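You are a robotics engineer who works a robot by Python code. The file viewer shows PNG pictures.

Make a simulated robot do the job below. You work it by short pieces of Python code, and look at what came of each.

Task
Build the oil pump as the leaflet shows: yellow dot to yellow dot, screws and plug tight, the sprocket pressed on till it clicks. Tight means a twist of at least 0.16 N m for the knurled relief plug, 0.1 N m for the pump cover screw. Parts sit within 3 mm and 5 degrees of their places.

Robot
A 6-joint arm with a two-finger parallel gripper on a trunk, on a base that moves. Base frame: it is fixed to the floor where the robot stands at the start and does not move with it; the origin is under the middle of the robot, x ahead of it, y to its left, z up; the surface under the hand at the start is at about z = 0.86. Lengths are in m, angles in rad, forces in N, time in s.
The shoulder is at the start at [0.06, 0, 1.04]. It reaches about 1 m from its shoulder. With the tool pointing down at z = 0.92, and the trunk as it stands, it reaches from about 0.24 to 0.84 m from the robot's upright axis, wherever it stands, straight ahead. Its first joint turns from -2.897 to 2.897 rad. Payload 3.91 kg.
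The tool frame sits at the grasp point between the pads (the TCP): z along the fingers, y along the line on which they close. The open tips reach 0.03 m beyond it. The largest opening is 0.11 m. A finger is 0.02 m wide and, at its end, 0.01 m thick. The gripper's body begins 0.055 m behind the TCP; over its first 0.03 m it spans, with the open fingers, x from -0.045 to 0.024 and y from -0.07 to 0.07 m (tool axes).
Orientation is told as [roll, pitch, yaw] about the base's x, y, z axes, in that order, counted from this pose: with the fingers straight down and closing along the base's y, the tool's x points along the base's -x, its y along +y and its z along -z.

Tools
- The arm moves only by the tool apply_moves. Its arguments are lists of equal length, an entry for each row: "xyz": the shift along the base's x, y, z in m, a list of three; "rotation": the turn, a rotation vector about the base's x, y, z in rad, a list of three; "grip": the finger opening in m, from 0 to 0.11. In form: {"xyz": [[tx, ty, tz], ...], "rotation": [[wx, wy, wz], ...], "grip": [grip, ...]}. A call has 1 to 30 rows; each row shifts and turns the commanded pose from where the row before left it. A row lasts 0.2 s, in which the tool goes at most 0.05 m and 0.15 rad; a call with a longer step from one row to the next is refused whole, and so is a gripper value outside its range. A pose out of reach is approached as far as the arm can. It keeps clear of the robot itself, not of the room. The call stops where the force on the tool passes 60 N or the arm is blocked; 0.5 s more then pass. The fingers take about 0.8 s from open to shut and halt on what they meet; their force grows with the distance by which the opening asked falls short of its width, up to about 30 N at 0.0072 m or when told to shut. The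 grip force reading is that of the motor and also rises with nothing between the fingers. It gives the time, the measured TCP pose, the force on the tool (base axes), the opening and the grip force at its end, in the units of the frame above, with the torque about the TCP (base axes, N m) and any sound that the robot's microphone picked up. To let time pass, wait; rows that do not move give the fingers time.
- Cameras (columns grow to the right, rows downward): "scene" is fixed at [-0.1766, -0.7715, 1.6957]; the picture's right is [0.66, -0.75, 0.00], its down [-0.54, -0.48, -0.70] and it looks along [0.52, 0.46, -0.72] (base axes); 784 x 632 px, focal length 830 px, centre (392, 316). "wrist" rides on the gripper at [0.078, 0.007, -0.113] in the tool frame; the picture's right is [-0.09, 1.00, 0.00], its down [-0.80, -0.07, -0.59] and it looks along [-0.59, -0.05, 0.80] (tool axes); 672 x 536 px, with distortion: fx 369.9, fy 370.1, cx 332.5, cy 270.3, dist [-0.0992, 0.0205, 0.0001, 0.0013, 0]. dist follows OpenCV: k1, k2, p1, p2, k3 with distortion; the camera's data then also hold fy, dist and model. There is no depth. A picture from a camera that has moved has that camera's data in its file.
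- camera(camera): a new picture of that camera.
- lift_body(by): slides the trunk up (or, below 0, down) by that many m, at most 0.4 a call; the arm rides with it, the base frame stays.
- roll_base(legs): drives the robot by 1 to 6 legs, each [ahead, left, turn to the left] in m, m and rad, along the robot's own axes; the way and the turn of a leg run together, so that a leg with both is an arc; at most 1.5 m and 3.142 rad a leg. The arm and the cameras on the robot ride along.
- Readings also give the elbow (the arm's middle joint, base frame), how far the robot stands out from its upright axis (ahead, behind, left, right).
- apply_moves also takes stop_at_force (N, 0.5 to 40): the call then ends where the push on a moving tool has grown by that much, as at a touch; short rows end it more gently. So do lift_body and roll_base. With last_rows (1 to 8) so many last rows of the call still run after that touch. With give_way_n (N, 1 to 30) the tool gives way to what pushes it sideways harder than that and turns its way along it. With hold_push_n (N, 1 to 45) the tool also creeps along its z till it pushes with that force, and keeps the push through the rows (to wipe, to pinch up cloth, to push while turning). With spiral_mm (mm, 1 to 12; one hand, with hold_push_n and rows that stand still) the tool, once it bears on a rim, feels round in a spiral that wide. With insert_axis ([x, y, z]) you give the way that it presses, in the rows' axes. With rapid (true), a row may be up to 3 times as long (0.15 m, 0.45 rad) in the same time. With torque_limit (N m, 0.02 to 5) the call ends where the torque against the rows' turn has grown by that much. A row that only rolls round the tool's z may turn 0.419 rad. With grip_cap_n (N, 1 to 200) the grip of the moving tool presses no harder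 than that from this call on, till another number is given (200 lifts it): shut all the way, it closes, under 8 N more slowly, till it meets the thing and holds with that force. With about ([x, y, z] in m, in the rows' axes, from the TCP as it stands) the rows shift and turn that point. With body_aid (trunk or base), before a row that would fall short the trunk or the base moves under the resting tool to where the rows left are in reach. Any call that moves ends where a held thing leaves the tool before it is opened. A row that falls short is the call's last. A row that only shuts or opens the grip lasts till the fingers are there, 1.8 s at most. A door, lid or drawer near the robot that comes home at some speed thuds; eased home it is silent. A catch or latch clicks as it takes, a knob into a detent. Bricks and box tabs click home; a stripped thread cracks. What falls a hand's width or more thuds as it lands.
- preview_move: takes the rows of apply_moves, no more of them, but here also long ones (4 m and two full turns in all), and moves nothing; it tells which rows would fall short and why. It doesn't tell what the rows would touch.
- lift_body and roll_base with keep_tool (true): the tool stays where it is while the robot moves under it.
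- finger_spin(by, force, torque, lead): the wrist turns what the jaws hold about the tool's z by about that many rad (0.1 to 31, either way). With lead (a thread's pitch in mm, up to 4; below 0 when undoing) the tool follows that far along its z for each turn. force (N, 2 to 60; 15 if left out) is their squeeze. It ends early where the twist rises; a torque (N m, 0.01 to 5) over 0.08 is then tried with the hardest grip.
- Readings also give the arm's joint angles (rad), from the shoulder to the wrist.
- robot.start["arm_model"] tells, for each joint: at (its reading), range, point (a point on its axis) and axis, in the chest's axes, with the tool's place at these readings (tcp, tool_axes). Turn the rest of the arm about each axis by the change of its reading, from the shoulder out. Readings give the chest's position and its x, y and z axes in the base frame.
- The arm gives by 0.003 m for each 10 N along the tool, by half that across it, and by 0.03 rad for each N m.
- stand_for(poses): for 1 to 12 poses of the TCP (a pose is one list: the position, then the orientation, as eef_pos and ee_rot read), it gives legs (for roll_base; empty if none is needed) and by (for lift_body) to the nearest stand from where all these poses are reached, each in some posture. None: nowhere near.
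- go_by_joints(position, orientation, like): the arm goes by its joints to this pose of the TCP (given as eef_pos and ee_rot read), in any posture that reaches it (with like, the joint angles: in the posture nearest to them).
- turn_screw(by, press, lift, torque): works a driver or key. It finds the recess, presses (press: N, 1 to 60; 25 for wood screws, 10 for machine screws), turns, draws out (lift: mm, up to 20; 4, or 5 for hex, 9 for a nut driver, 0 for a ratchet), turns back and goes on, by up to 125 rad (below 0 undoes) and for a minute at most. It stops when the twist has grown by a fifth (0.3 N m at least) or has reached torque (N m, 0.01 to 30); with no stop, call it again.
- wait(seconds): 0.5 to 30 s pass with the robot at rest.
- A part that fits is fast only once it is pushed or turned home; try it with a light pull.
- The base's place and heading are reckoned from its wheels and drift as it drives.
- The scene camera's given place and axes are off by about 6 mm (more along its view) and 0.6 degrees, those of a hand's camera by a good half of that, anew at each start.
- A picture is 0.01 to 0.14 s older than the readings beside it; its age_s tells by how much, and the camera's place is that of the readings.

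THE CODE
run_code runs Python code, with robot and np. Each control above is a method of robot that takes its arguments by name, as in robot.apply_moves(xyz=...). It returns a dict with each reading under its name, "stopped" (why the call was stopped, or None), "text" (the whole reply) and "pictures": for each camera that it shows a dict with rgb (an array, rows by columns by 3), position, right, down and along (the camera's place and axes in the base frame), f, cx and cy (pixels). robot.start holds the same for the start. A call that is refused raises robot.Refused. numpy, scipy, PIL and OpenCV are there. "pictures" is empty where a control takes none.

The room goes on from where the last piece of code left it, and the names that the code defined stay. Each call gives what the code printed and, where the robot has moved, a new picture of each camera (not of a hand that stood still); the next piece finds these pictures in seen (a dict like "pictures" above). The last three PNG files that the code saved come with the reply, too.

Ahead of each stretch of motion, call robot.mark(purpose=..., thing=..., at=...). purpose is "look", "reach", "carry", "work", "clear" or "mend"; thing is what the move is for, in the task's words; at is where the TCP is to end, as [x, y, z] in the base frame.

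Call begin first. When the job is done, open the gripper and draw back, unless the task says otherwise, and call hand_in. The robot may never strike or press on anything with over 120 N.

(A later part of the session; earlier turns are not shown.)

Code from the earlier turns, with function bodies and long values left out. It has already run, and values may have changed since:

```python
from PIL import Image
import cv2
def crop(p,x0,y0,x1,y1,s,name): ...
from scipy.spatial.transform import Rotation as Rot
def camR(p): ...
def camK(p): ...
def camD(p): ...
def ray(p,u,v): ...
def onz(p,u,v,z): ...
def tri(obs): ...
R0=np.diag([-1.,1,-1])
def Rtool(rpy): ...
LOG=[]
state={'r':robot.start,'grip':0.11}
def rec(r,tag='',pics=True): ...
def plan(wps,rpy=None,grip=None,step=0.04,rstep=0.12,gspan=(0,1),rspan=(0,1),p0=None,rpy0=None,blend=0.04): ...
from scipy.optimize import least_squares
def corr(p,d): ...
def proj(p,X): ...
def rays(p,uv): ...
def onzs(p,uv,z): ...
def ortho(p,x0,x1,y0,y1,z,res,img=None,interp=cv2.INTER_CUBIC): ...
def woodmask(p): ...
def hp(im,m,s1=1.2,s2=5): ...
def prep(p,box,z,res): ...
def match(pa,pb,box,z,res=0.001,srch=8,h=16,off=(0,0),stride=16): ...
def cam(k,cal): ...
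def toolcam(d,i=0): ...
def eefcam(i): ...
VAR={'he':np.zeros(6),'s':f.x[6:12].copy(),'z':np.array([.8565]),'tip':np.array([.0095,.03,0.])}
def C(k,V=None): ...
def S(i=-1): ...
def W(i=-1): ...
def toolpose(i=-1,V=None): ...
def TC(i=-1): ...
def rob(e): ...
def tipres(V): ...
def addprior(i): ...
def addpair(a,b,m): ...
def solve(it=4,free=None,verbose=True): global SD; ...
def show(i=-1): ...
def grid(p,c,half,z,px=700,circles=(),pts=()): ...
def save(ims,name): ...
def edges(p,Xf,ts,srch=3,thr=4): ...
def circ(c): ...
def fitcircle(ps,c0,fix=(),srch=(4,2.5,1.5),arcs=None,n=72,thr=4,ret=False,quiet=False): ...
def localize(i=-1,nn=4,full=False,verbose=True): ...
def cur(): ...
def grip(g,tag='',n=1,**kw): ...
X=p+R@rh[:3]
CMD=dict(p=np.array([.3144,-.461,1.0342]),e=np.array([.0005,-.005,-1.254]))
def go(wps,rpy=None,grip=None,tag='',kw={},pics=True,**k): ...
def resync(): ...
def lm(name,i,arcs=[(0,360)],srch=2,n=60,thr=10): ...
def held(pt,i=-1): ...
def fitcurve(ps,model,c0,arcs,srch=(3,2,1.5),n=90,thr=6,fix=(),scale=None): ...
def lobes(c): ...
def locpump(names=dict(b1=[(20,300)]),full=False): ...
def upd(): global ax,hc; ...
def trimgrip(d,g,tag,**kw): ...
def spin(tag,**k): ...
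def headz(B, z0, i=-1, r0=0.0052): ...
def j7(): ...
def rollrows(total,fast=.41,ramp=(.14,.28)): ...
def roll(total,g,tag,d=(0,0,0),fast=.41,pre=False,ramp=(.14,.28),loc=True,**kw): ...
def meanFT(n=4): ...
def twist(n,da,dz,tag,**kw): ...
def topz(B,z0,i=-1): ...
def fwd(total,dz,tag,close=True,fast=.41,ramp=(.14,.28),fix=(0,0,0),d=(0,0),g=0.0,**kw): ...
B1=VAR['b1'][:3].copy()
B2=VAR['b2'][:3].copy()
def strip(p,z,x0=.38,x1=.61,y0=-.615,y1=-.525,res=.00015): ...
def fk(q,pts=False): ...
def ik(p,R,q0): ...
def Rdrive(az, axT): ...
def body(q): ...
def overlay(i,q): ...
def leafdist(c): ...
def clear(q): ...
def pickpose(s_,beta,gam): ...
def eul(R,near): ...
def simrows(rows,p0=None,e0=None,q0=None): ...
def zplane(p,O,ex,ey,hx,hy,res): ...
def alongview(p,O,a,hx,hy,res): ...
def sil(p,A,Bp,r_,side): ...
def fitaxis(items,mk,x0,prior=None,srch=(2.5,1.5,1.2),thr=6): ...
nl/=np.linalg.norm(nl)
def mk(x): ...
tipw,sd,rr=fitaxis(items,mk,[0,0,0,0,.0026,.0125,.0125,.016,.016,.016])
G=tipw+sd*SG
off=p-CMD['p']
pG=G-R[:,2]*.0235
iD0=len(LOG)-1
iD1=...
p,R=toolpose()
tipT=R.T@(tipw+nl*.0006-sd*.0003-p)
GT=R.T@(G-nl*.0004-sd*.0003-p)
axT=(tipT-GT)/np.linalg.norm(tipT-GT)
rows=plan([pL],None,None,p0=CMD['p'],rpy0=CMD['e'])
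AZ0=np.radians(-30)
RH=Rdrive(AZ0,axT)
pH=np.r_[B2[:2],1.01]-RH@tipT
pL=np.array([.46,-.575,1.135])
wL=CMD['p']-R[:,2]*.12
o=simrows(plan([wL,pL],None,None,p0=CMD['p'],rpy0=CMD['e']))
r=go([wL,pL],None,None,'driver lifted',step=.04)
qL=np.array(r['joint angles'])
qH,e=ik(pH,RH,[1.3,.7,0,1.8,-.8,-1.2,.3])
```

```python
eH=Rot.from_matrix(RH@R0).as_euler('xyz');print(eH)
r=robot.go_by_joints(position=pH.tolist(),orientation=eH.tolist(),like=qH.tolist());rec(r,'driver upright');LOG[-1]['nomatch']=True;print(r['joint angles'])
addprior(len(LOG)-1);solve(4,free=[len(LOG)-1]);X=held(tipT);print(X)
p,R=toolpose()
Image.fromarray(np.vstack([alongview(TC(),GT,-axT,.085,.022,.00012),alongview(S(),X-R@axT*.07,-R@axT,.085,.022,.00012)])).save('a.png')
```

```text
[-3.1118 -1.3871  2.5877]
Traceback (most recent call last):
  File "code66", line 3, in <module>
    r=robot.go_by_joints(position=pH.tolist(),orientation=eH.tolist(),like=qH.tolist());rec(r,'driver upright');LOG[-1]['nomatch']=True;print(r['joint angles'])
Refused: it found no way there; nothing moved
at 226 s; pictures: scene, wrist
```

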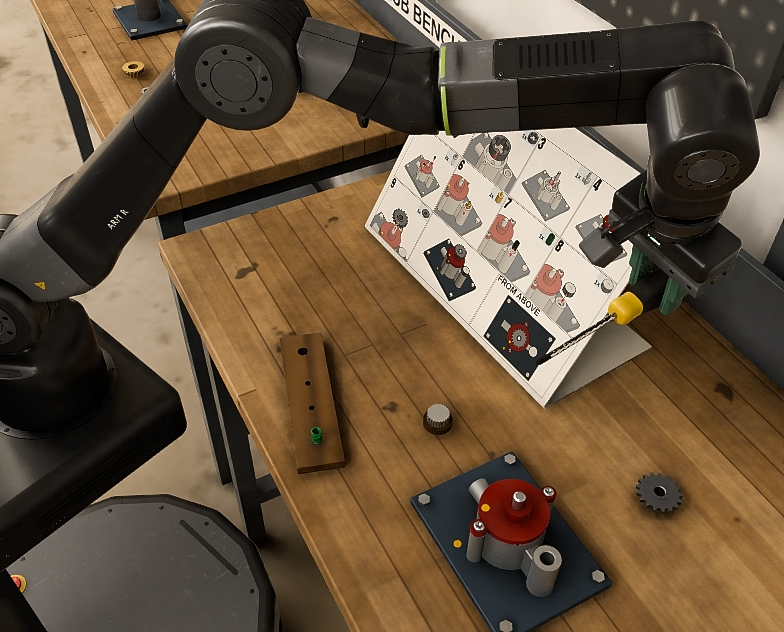

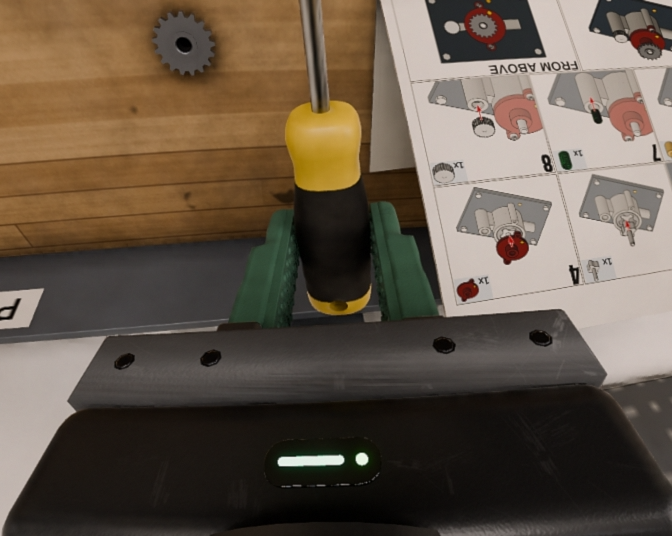

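```python
def swing(qa,pa,Ra,qb,pb,Rb,n=22,bulge=0.0):
    v=np.minimum(1,np.minimum(np.arange(n)+1,n-np.arange(n))/2.5);u=np.r_[0,np.cumsum(v)]/v.sum()
    Ps=[pa];Rs=[Ra];q=qa.copy();Q=[qa]
    for t in u[1:-1]:
        w=qa+(qb-qa)*t;tp=pa+(pb-pa)*t+[0,0,bulge*np.sin(np.pi*t)]
        def rs(x):
            w[[0,1,3]]=x;return fk(w)[0]-tp
        x=least_squares(rs,q[[0,1,3]]).x;w[[0,1,3]]=x;q=w.copy();Q.append(q);Ps.append(tp);Rs.append(fk(q)[1])
    Ps.append(pb);Rs.append(Rb);Q.append(qb)
    return Ps,Rs,Q
def torows(Ps,Rs,g):
    return dict(xyz=np.diff(Ps,axis=0).tolist(),rotation=[Rot.from_matrix(Rs[i+1]@Rs[i].T).as_rotvec().tolist() for i in range(len(Rs)-1)],grip=[g]*(len(Rs)-1))
AZ0=np.radians(-30);RH=Rdrive(AZ0,axT);pH=np.r_[B2[:2],.975]-RH@tipT;qH,e=ik(pH,RH,qH)
Ps,Rs,Q=swing(qL,CMD['p'],Rtool(CMD['e']),qH,pH,RH,bulge=.01)
rows=torows(Ps,Rs,0.0)
for a,b,q,w in zip(Ps[1:],Rs[1:],Q[1:],rows['rotation']): print(q,'tip',a+b@tipT,round(np.linalg.norm(w),3),round(clear(q)*1000))
pv=robot.preview_move(**rows);print(pv['text'],pv.keys())
```

```text
[ 0.946   0.8923  0.      0.5442  0.2423  1.5563 -0.6705] tip [ 0.3113 -0.5336  1.1008] 0.046 149
[ 0.9396  0.84    0.      0.6452  0.1989  1.4408 -0.6256] tip [ 0.308  -0.5262  1.0981] 0.092 152
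[ 0.9311  0.7802  0.      0.764   0.1446  1.2965 -0.5695] tip [ 0.3042 -0.5191  1.0932] 0.11 155
[ 0.9229  0.7264  0.      0.876   0.0904  1.1522 -0.5134] tip [ 0.3005 -0.5146  1.0868] 0.106 159
[ 0.9163  0.6784  0.      0.9823  0.0361  1.0079 -0.4573] tip [ 0.2968 -0.5125  1.0794] 0.102 164
[ 0.9121  0.6362  0.      1.0832 -0.0182  0.8636 -0.4011] tip [ 0.293  -0.5127  1.0711] 0.097 169
[ 0.9114  0.5999  0.      1.1789 -0.0724  0.7193 -0.345 ] tip [ 0.2894 -0.5148  1.0624] 0.094 174
[ 0.9149  0.5696  0.      1.269  -0.1267  0.575  -0.2889] tip [ 0.2859 -0.5186  1.0535] 0.09 180
[ 0.9233  0.5455  0.      1.3533 -0.1809  0.4307 -0.2327] tip [ 0.2828 -0.5238  1.0447] 0.087 187
[ 0.9371  0.5276  0.      1.4313 -0.2352  0.2863 -0.1766] tip [ 0.2801 -0.53    1.036 ] 0.085 193
[ 0.9564  0.5162  0.      1.5026 -0.2895  0.142  -0.1205] tip [ 0.2781 -0.5368  1.0275] 0.083 201
[ 0.9812  0.5112  0.      1.5665 -0.3437 -0.0023 -0.0644] tip [ 0.2769 -0.5439  1.0195] 0.083 208
[ 1.0113  0.5128  0.      1.6228 -0.398  -0.1466 -0.0082] tip [ 0.2767 -0.551   1.0119] 0.083 216
[ 1.0461  0.5209  0.      1.6712 -0.4522 -0.2909  0.0479] tip [ 0.2774 -0.5578  1.0047] 0.084 223
[ 1.085   0.5355  0.      1.7112 -0.5065 -0.4352  0.104 ] tip [ 0.2792 -0.5641  0.998 ] 0.086 230
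[ 1.1271  0.5566  0.      1.7428 -0.5608 -0.5795  0.1602] tip [ 0.2821 -0.5695  0.992 ] 0.09 236
[ 1.1712  0.5841  0.      1.7655 -0.615  -0.7238  0.2163] tip [ 0.2861 -0.5741  0.9866] 0.094 242
[ 1.2164  0.6179  0.      1.779  -0.6693 -0.8681  0.2724] tip [ 0.2911 -0.5775  0.982 ] 0.099 249
[ 1.2612  0.6579  0.      1.7829 -0.7235 -1.0124  0.3285] tip [ 0.2971 -0.5799  0.9784] 0.105 256
[ 1.3046  0.7038  0.      1.7765 -0.7778 -1.1567  0.3847] tip [ 0.3039 -0.581   0.976 ] 0.112 263
[ 1.3373  0.7447  0.      1.7633 -0.8212 -1.2722  0.4296] tip [ 0.3098 -0.581   0.9751] 0.095 269
[ 1.3528  0.7664  0.      1.7539 -0.8429 -1.3299  0.452 ] tip [ 0.3128 -0.5807  0.975 ] 0.049 271
every row is in reach dict_keys(['stopped', 'text', 'every row is in reach', 'pictures'])
at 226 s; pictures: scene, wrist
```

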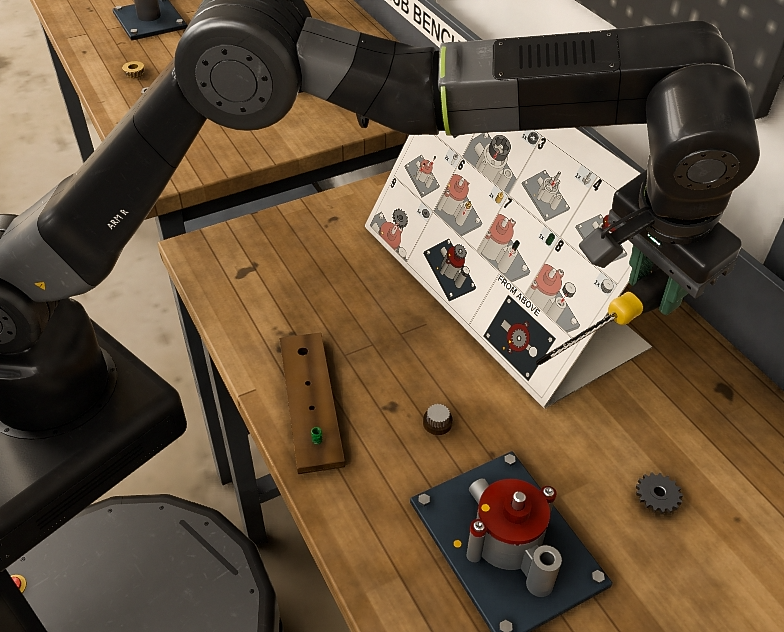

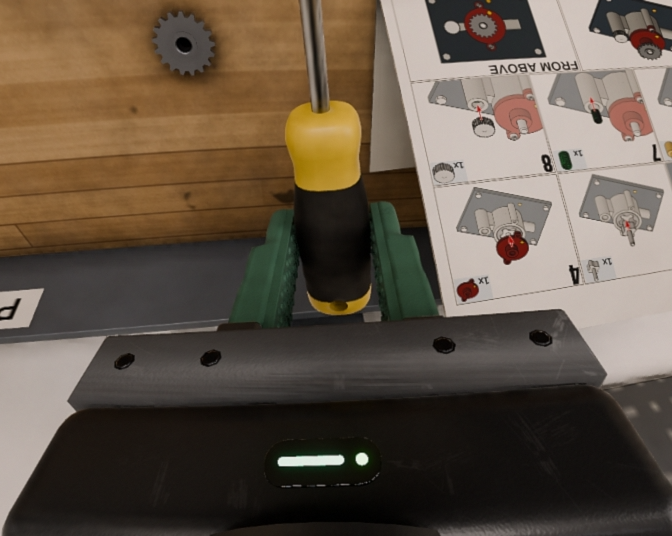

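```python
SW=(Ps,Rs,Q)
r=robot.apply_moves(**rows);rec(r,'driver upright');LOG[-1]['nomatch']=True;print(r['joint angles'],r['chest position'])
CP,CR=pH.copy(),RH.copy()
localize();X=held(tipT);print(X)
p,R=toolpose();print(R@axT)
Image.fromarray(np.vstack([alongview(TC(),GT,-axT,.085,.022,.00012),alongview(S(),X-R@axT*.07,-R@axT,.085,.022,.00012)])).save('a.png')
```

```text
[69] driver upright t=231.9 pos=[0.2939, -0.5678, 1.1281] rot=[-3.083, -1.395, 2.564] F=[0.3, 0.3, -1.1] T=[0.04, -0.01, 0.0] gap=0.0312 gf=30.3 stopped=None
   extra {"joints allow a turn about the tool's z of": [2.443, -3.316]}
[1.354, 0.757, 0.0, 1.765, -0.85, -1.328, 0.447] [-0.0002, -0.0025, 1.0398]
matches {}
view 69 tool [ 0.2934 -0.5679  1.1282] [-3.0837 -1.3932  2.5648] minus reading [0. 0. 0.]
[ 0.3114 -0.5789  0.9745]
[-0.0079 -0.001  -1.    ]
at 232 s; pictures: scene, wrist, a.png
```

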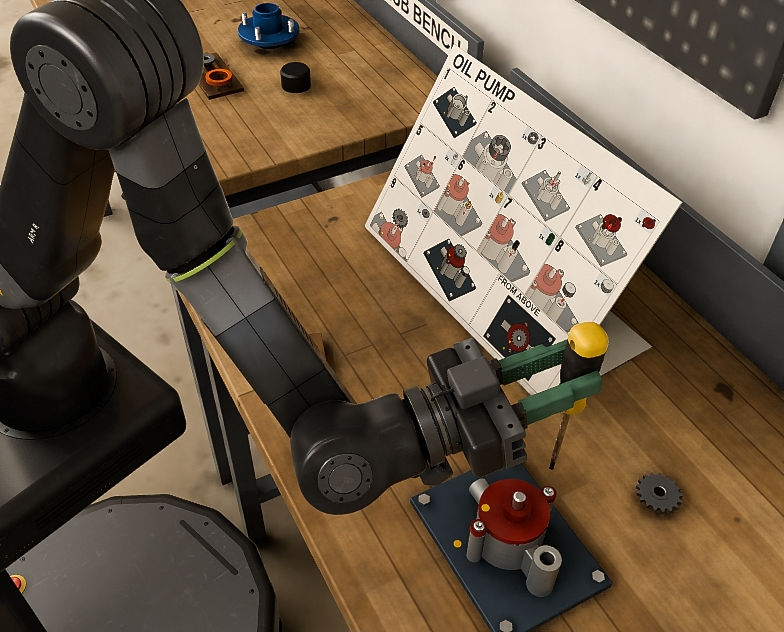

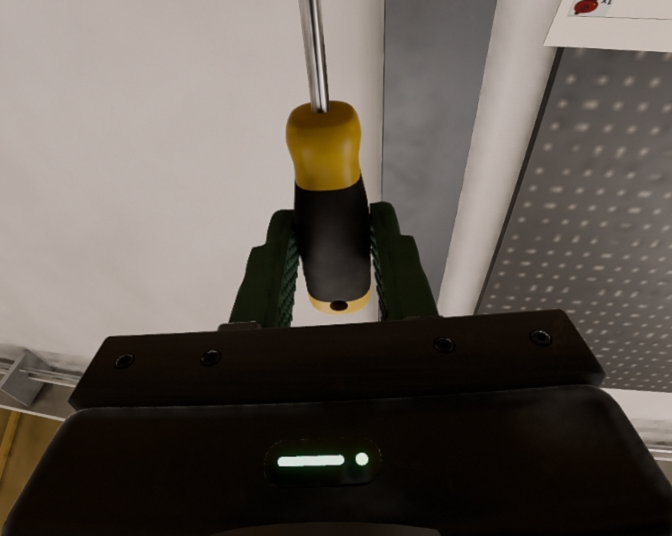

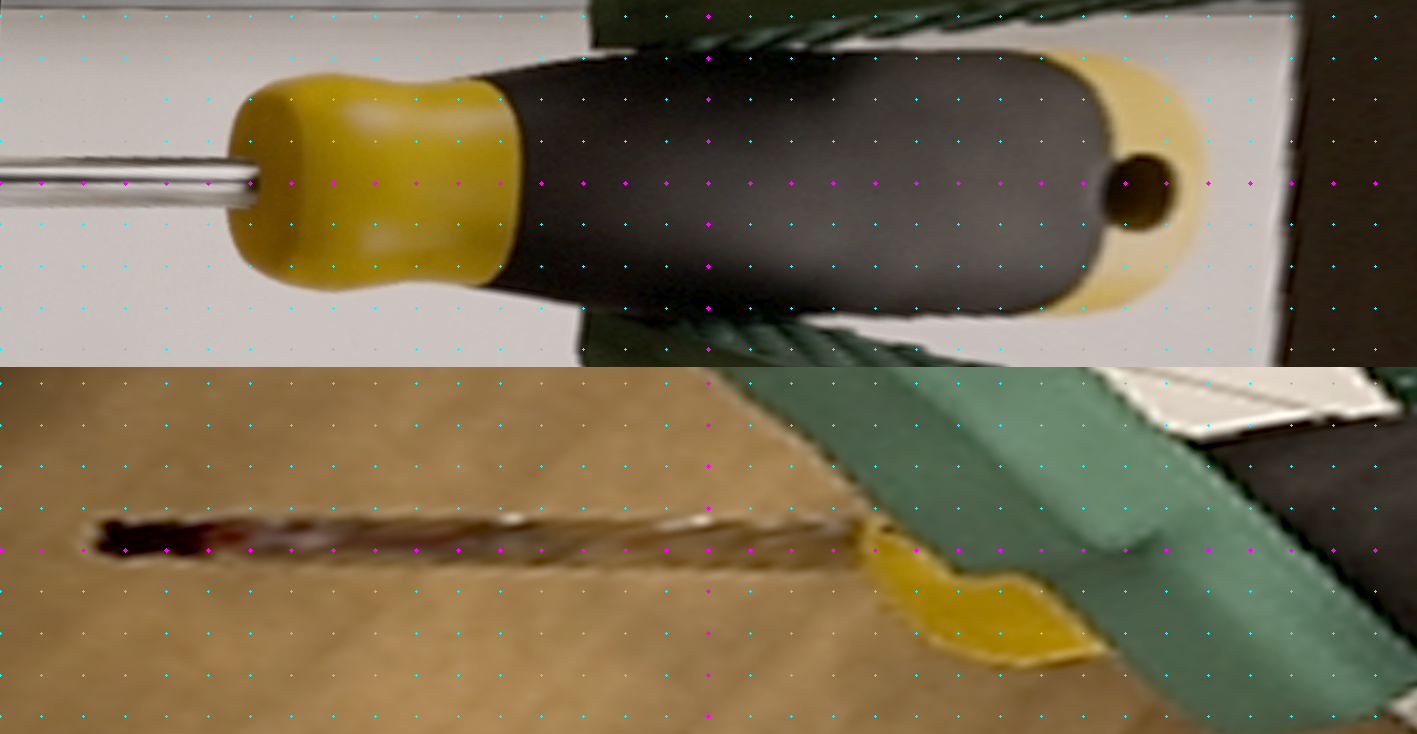

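```python
PROF=np.array([[0,.0006],[.0015,.0018],[.003,.00245],[.005,.0026],[.0155,.00265]])
def savg(n=5): return np.mean([robot.camera(camera='scene')['pictures']['scene']['rgb'].astype(float) for i in range(n)],0)
def cover_(p,X,a,box,ss=16):
    e1=np.cross(a,[1,0,0.]);e1/=np.linalg.norm(e1);e2=np.cross(a,e1);t=np.linspace(0,2*np.pi,24)
    Pn=np.concatenate([X-a*s_+r_*(np.outer(np.cos(t),e1)+np.outer(np.sin(t),e2)) for s_,r_ in PROF])
    uv=(proj(p,Pn)-[box[0],box[1]])*ss-.5;h=cv2.convexHull(np.round(uv*16).astype(np.int32))
    im=np.zeros(((box[3]-box[1])*ss,(box[2]-box[0])*ss),np.uint8);cv2.fillConvexPoly(im,h,255,cv2.LINE_8,4)
    return cv2.resize(im.astype(np.float32)/255,None,fx=1/ss,fy=1/ss,interpolation=cv2.INTER_AREA),h[:,0]/16/ss
def findtip(img,bg,X,a,rng=.004):
    s=S();u=proj(s,X)[0];box=[int(u[0])-9,int(u[1])-7,int(u[0])+9,int(u[1])+9]
    I=img[box[1]:box[3],box[0]:box[2]];Bg=bg[box[1]:box[3],box[0]:box[2]];best=(1e18,None)
    d0=np.zeros(2)
    for st,rg in ((.0005,rng),(.0001,.0005)):
        for dx in np.arange(-rg,rg+1e-9,st):
            for dy in np.arange(-rg,rg+1e-9,st):
                c,_=cover_(s,X+[d0[0]+dx,d0[1]+dy,0],a,box);M=Bg*(1-c[...,None])+c[...,None]*np.array([18,10,8])
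                e=(((M-I)[3:])**2).sum()
                if e<best[0]: best=(e,d0+[dx,dy])
        d0=best[1]
    Xb=X+[d0[0],d0[1],0];c,h=cover_(s,Xb,a,box);M=Bg*(1-c[...,None])+c[...,None]*np.array([18,10,8])
    vis=[cv2.resize(x.clip(0,255).astype(np.uint8),None,fx=28,fy=28,interpolation=cv2.INTER_CUBIC) for x in (I,M,Bg)]
    cv2.polylines(vis[0],[np.round(h*28).astype(np.int32)],True,(0,255,0),1);cv2.polylines(vis[2],[np.round(h*28).astype(np.int32)],True,(0,255,0),1)
    print('tip seen',Xb*1000,'minus model',d0*1000);return Xb,np.hstack(vis)
BG=LOG[68]['s']['rgb'].astype(float)
Xs,vis=findtip(savg(),BG,X,R@axT);Image.fromarray(vis).save('a.png');print(R.T@(Xs-p)-tipT,(Xs-B2)*1000)
```

```text
tip seen [ 308.9222 -578.4016  974.5402] minus model [-2.5  0.5]
[-0.0004 -0.0008 -0.0024] [-3.8439  2.344  53.3715]
at 232 s; pictures: a.png
```

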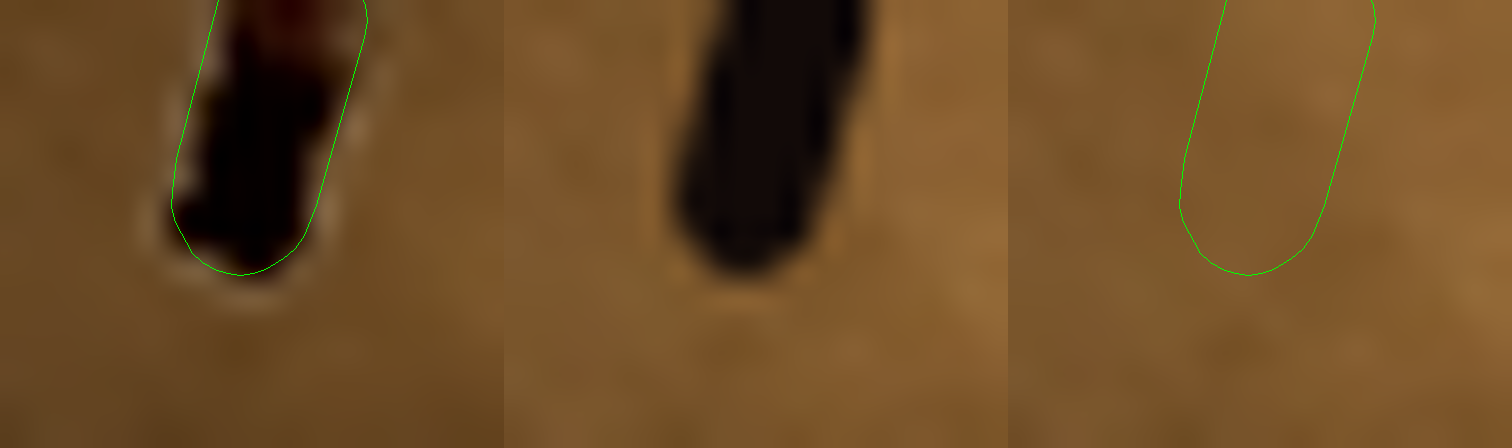

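```python
tipT=R.T@(Xs-p);axT=(tipT-GT)/np.linalg.norm(tipT-GT)
def pose():
    i=len(LOG)-1
    if i not in VAR: addprior(i);solve(4,free=[i])
    return toolpose(i)
def dmove(dtips,rv=(0,0,0),tag='',n=None,step=.02,rstep=.1,ease=True,**kw):
    """moves the driver's tip through the offsets dtips, turning about the tip by rv"""
    global CP,CR
    T0=CP+CR@tipT;pts=np.array([[0,0,0]]+[list(d) for d in dtips],float);s_=np.r_[0,np.cumsum(np.linalg.norm(np.diff(pts,axis=0),axis=1)+1e-9)];rv=np.array(rv,float)
    if n is None: n=int(max(np.ceil(s_[-1]/step),np.ceil(np.linalg.norm(rv)/rstep)))+(2 if ease else 0)
    v=np.minimum(1,np.minimum(np.arange(n)+1,n-np.arange(n))/2.5) if ease else np.ones(n);u=np.r_[0,np.cumsum(v)]/v.sum()
    Rs=[Rot.from_rotvec(rv*t).as_matrix()@CR for t in u];Ps=[T0+[np.interp(t*s_[-1],s_,pts[:,k]) for k in range(3)]-R_@tipT for t,R_ in zip(u,Rs)]
    r=robot.apply_moves(**torows(Ps,Rs,0.0),**kw);rec(r,tag);LOG[-1]['nomatch']=True;p,R=pose()
    if r['stopped']: CP,CR=p,R
    else: CP,CR=Ps[-1],Rs[-1]
    F=np.array(r['contact_force']);T=np.array(r['wrist_torque'])-np.cross(R@tipT,F)
    print('   tip',(p+R@tipT)*1000,'cmd tip',(CP+CR@tipT)*1000,'axis',R@axT,'az %.1f'%np.degrees(np.arctan2(R[1,2],R[0,2])),'torque about tip',T)
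    return r
a=R@axT;rv=np.cross(a,[0,0,-1.])
r=dmove([np.r_[B2[:2],.9382]-Xs],rv,'driver over B',step=.012)
p,R=pose();Xs,vis=findtip(savg(),BG,p+R@tipT,R@axT);Image.fromarray(vis).save('a.png');print((Xs-B2)*1000)
crop(savg(),525,460,575,515,16,'b.png')
```

```text
[70] driver over B t=233.3 pos=[0.2926, -0.5705, 1.0917] rot=[3.129, -1.372, 2.632] F=[0.0, -0.4, -0.9] T=[0.01, 0.03, 0.01] gap=0.0312 gf=30.2 stopped=None
   extra {"joints allow a turn about the tool's z of": [2.618, -3.316]}
   tip [ 312.4419 -580.9712  938.5574] cmd tip [ 314.1124 -582.5779  938.6406] axis [ 0.0004  0.0016 -1.    ] az -29.9 torque about tip [0.0618 0.0127 0.0177]
tip seen [ 313.4419 -580.2712  938.5574] minus model [1.  0.7]
[ 0.6758  0.4744 17.3886]
at 233 s; pictures: scene, wrist, a.png, b.png
```

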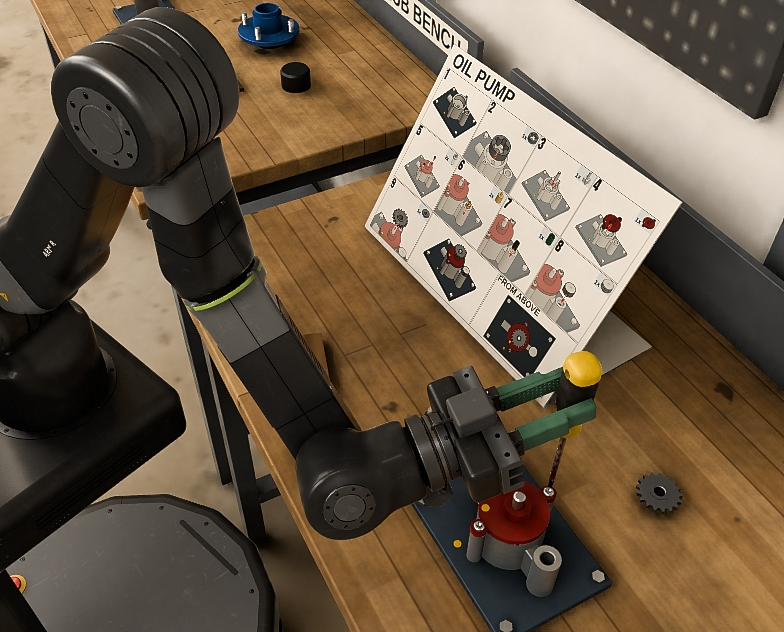

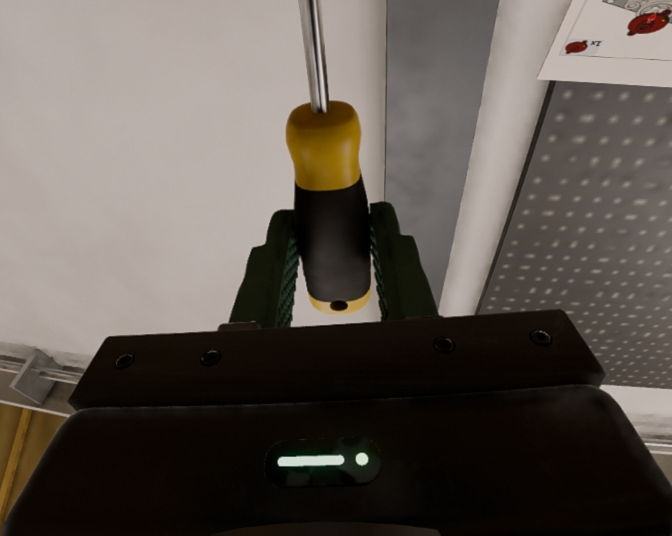

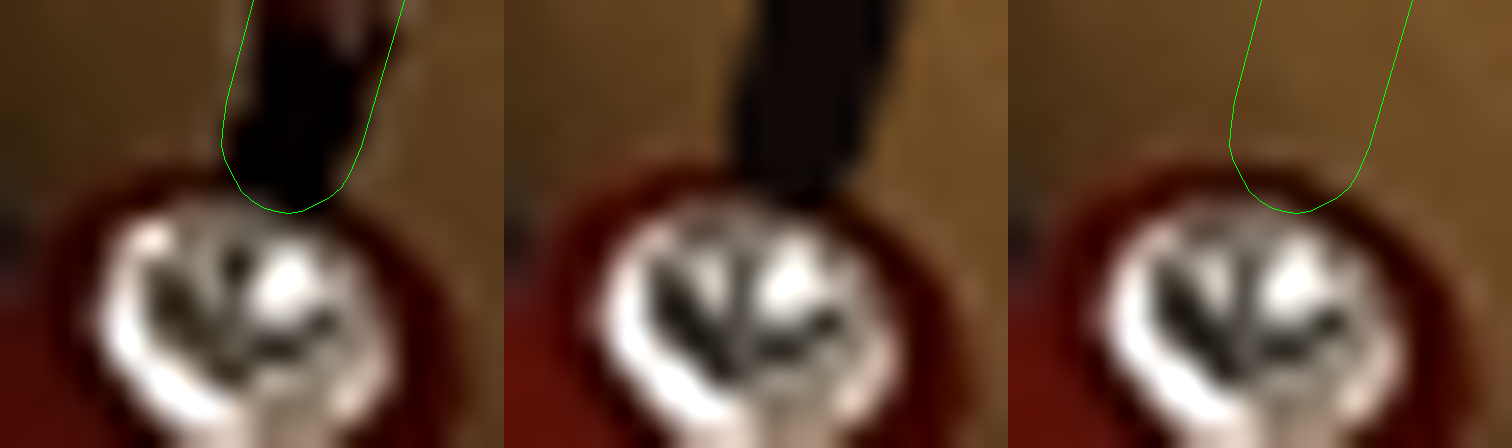

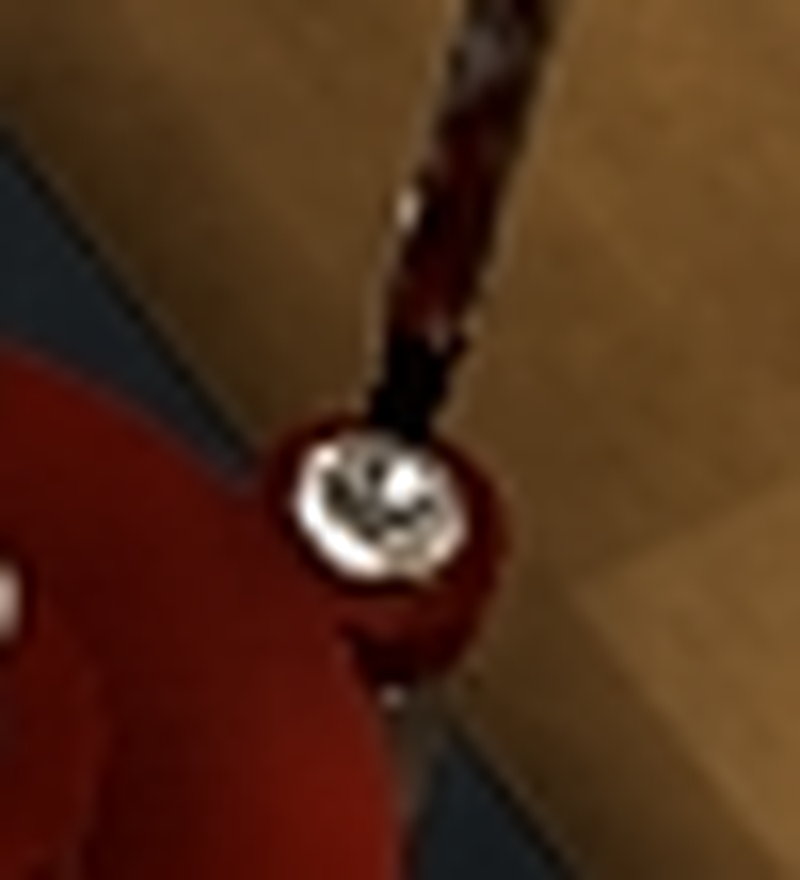

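```python
robot.mark(purpose='work',thing='pump cover screw',at=(np.r_[B2[:2],.929]-CR@tipT).tolist())
r=dmove([[-.0005,-.0003,-.002],[-.0005,-.0003,-.013]],tag='driver into B',step=.0015,ease=False,stop_at_force=5)
p,R=pose();Xs,vis=findtip(savg(),BG,p+R@tipT,R@axT,.002);Image.fromarray(vis).save('a.png')
crop(savg(),525,460,575,515,16,'b.png')
```

```text
[71] driver into B t=235.4 pos=[0.2936, -0.5713, 1.0848] rot=[3.135, -1.377, 2.626] F=[0.4, 0.6, -0.6] T=[0.02, 0.09, 0.05] gap=0.0312 gf=30.3 stopped=stopped in row 8: the force on the tool changed by as much as was asked; the commanded pose now lies on the row's line, as far along as the tool got
   extra {"joints allow a turn about the tool's z of": [2.618, -3.316], 'stopped in row 8': "the force on the tool changed by as much as was asked; the commanded pose now lies on the row's line, as far along as the tool got"}
   tip [ 311.739  -581.5561  931.8335] cmd tip [ 311.739  -581.5561  931.8335] axis [-0.0031  0.0034 -1.    ] az -29.9 torque about tip [-0.0782  0.1401  0.0347]
tip seen [ 310.439  -581.1561  931.8335] minus model [-1.3  0.4]
at 235 s; pictures: scene, wrist, a.png, b.png
```

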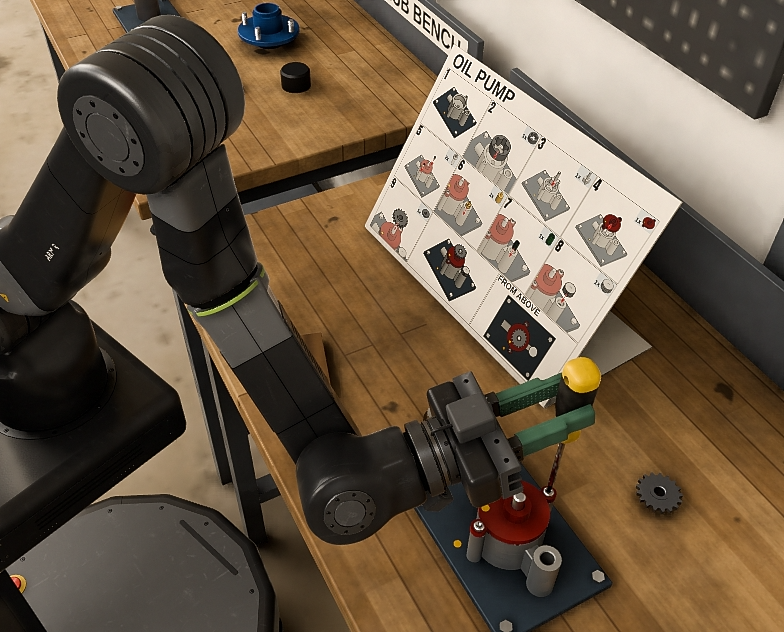

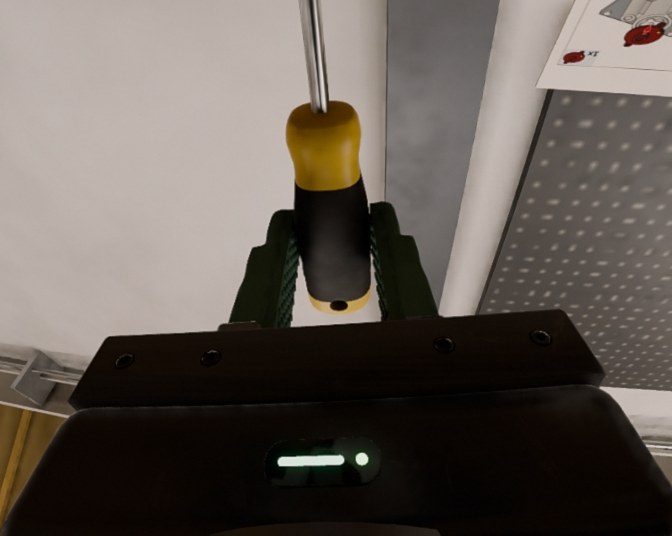

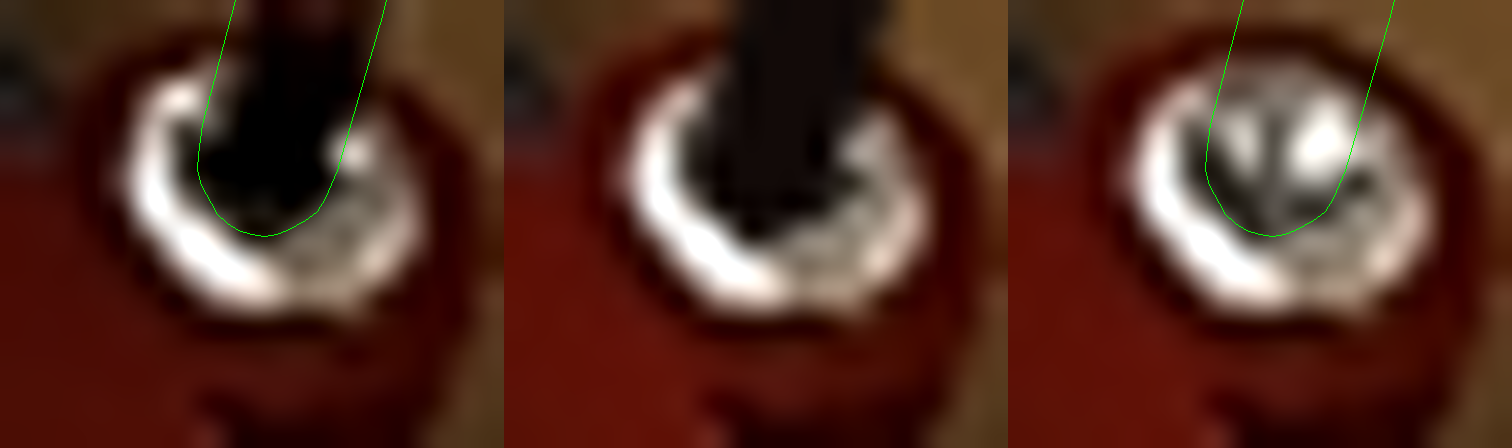

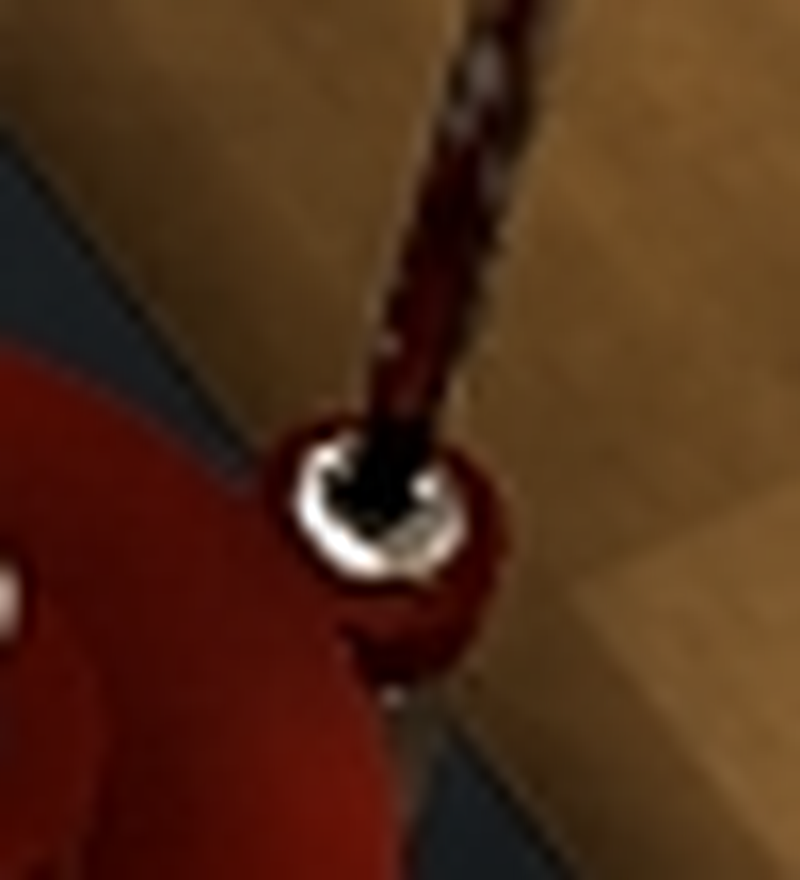

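```python
def hview(): return np.hstack([alongview(TC(),GT,-axT,.085,.02,.0002),cv2.resize(savg(3)[int(UV[1])-14:int(UV[1])+8,int(UV[0])-11:int(UV[0])+11].clip(0,255).astype(np.uint8),(200,200),interpolation=cv2.INTER_CUBIC)])
UV=proj(S(),np.r_[B2[:2],.9322])[0];ims=[hview()]
r=dmove([[.0004,.0002,-.0016]],[0,0,-np.radians(12)],'B drive 1',n=4);ims.append(hview())
r=dmove([[0,0,-.0003]],[0,0,-np.radians(15)],'B drive 2',n=4);ims.append(hview())
Image.fromarray(np.vstack(ims)).save('a.png')
```

```text
[72] B drive 1 t=236.6 pos=[0.2951, -0.5662, 1.0848] rot=[-3.137, -1.37, 2.402] F=[-2.3, -0.3, 5.7] T=[-0.05, 0.23, -0.02] gap=0.0312 gf=30.1 stopped=None
   extra {"joints allow a turn about the tool's z of": [2.618, -3.142]}
   tip [ 311.9493 -581.5544  931.7058] cmd tip [ 312.139  -581.3561  930.2335] axis [ 0.0015 -0.0038 -1.    ] az -42.0 torque about tip [ 0.0826 -0.0274  0.02  ]
[73] B drive 2 t=237.6 pos=[0.3001, -0.5619, 1.0845] rot=[-3.118, -1.37, 2.124] F=[-1.8, -1.9, 1.4] T=[-0.22, 0.21, -0.06] gap=0.0312 gf=30.0 stopped=None
   extra {"joints allow a turn about the tool's z of": [2.967, -2.967]}
   tip [ 311.5571 -581.1791  931.1757] cmd tip [ 312.139  -581.3561  929.9335] axis [-0.0027 -0.0047 -1.    ] az -56.9 torque about tip [ 0.0977 -0.0493 -0.0035]
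at 238 s; pictures: scene, wrist, a.png
```

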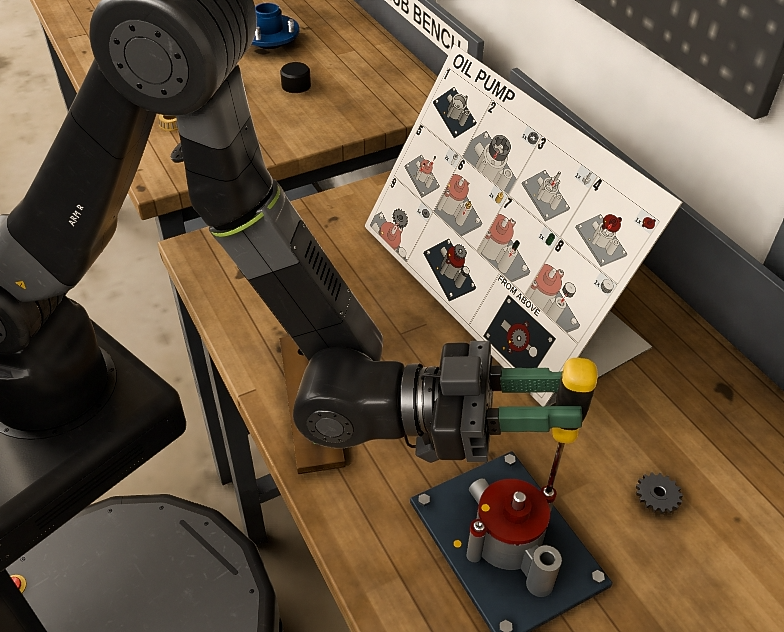

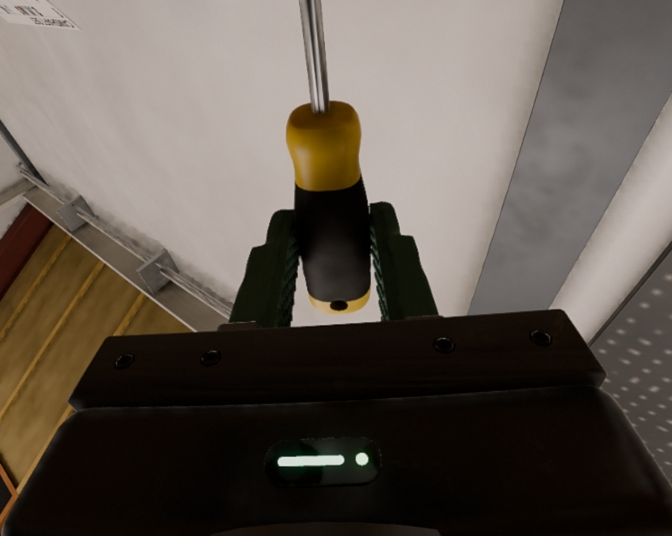

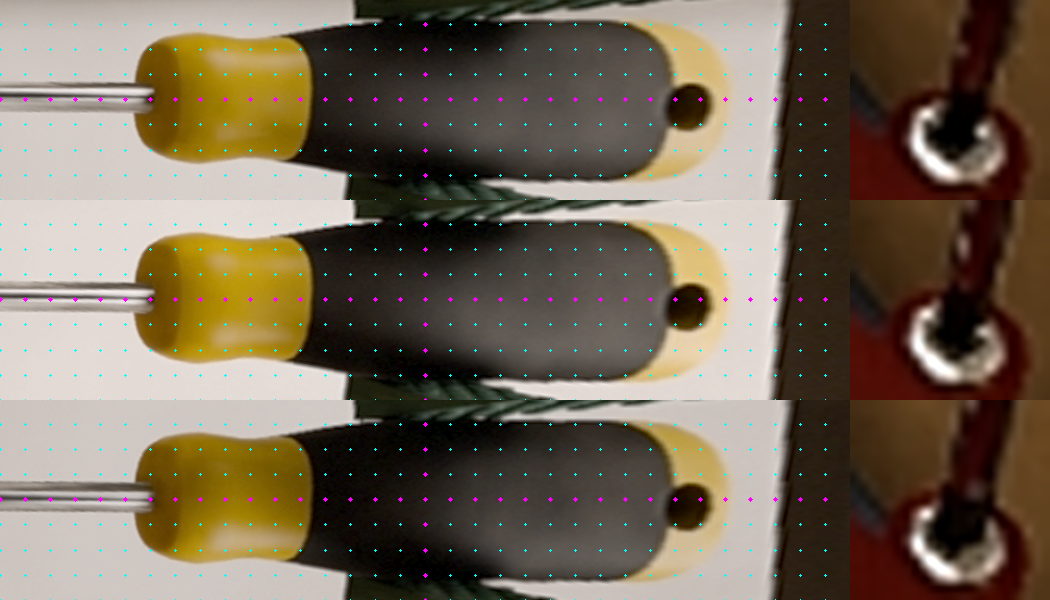

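```python
r=dmove([[-.0004,-.0004,-.0018]],[0,0,-np.radians(2)],'B press',n=2);ims=[hview()]
r=dmove([[0,0,-.0005]],[0,0,-np.radians(10)],'B drive 3',n=3);ims.append(hview())
Image.fromarray(np.vstack(ims)).save('a.png')
```

```text
[74] B press t=238.3 pos=[0.2994, -0.5625, 1.0847] rot=[3.128, -1.373, 2.129] F=[-0.6, 1.0, 5.4] T=[-0.03, 0.16, -0.03] gap=0.0312 gf=29.2 stopped=None
   extra {"joints allow a turn about the tool's z of": [2.967, -2.967]}
   tip [ 311.4551 -580.3996  931.4599] cmd tip [ 311.739  -581.7561  928.1335] axis [ 0.0019  0.0016 -1.    ] az -58.8 torque about tip [-0.0835  0.1319 -0.0307]
[75] B drive 3 t=239.1 pos=[0.3036, -0.5604, 1.084] rot=[-3.132, -1.371, 1.935] F=[-2.1, 1.0, 8.4] T=[-0.09, 0.25, 0.15] gap=0.0312 gf=30.2 stopped=None
   extra {"joints allow a turn about the tool's z of": [3.142, -2.793]}
   tip [ 311.7799 -581.7708  930.7572] cmd tip [ 311.739  -581.7561  927.6335] axis [-0.0017 -0.0028 -1.    ] az -68.4 torque about tip [-0.0683 -0.0049  0.1858]
at 239 s; pictures: scene, wrist, a.png
```

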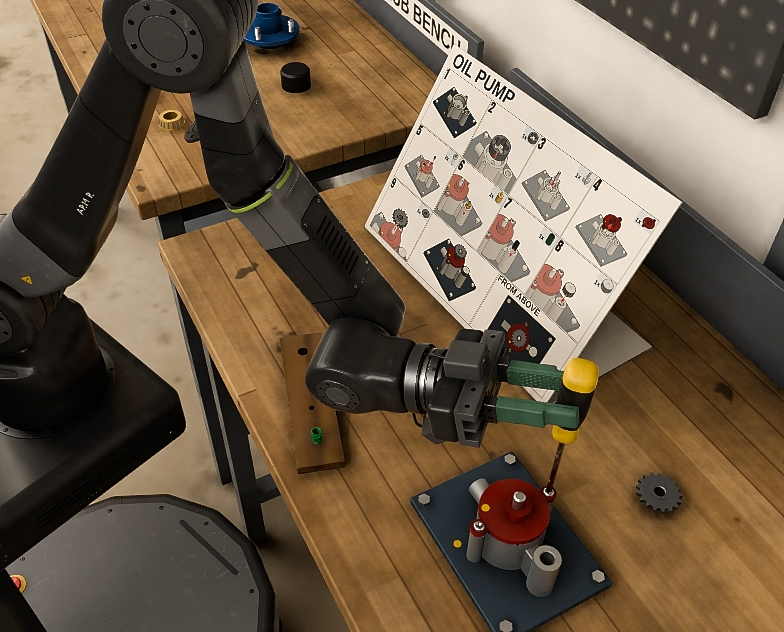

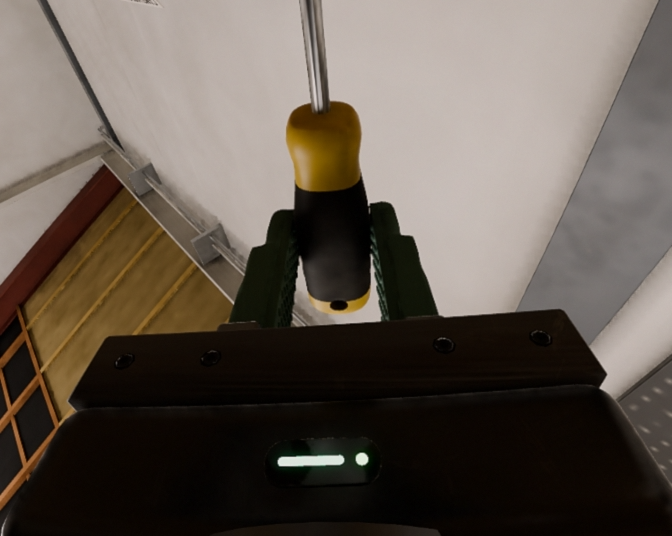

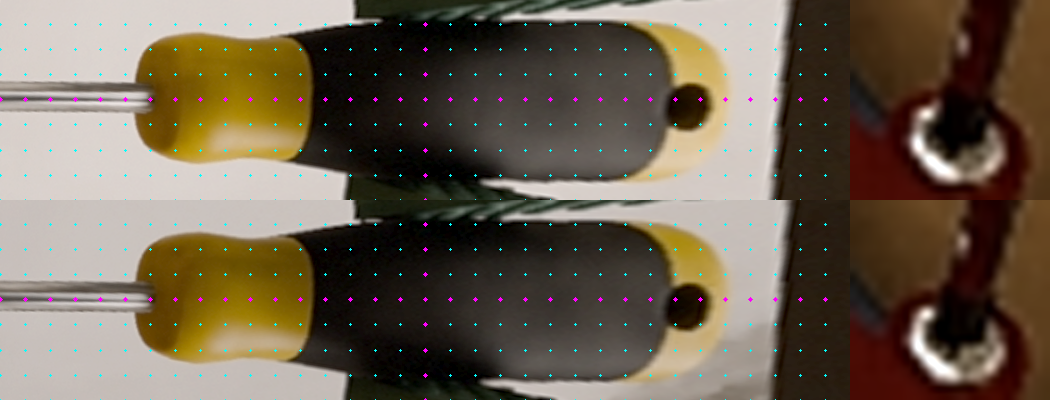

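```python
r=dmove([[0,0,-.0003]],[0,0,-np.radians(3)],'B drive 4',n=2);ims=[hview()]
r=robot.wait(seconds=.5);print(r['text']);state['r']=r;p,R=pose();print(np.array(r['wrist_torque'])-np.cross(R@tipT,r['mean force']))
Image.fromarray(np.vstack(ims)).save('a.png')
```

```text
[76] B drive 4 t=239.8 pos=[0.3054, -0.5604, 1.0843] rot=[-3.13, -1.368, 1.881] F=[-2.9, 1.6, 8.4] T=[-0.01, 0.34, 0.16] gap=0.0312 gf=29.4 stopped=None
   extra {"joints allow a turn about the tool's z of": [3.142, -2.793]}
   tip [ 311.4996 -581.8513  930.7442] cmd tip [ 311.739  -581.7561  927.3335] axis [-0.0001 -0.0047 -1.    ] az -71.5 torque about tip [-0.0742 -0.0445  0.2111]
clock: 240.3
eef_pos: [0.3052, -0.5605, 1.0843]
ee_rot: [-3.138, -1.367, 1.89]
contact_force: [-2.0, 1.5, 9.5]
mean force: [-2.06, 1.41, 8.82]
wrist_torque: [0.0, 0.33, 0.17]
finger_gap: 0.0312
grip_force: 30.0
joint angles: [0.962, 0.778, 0.0, 1.78, 0.298, -1.216, -0.168]
elbow: [0.2117, -0.2187, 1.3802]
trunk travel left (down, up): [-0.455, 0.085]
robot x, y, heading: [0.0021, -0.0015, -0.001]
stands out: [0.353, 0.28, 0.28, 0.598]
chest position: [0.0, -0.001, 1.0415]
chest axes: [[1.0, -0.0001, 0.0002], [0.0001, 1.0, 0.0008], [-0.0002, -0.0008, 1.0]]
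[-0.0261  0.0771  0.2043]
at 240 s; pictures: scene, wrist, a.png
```

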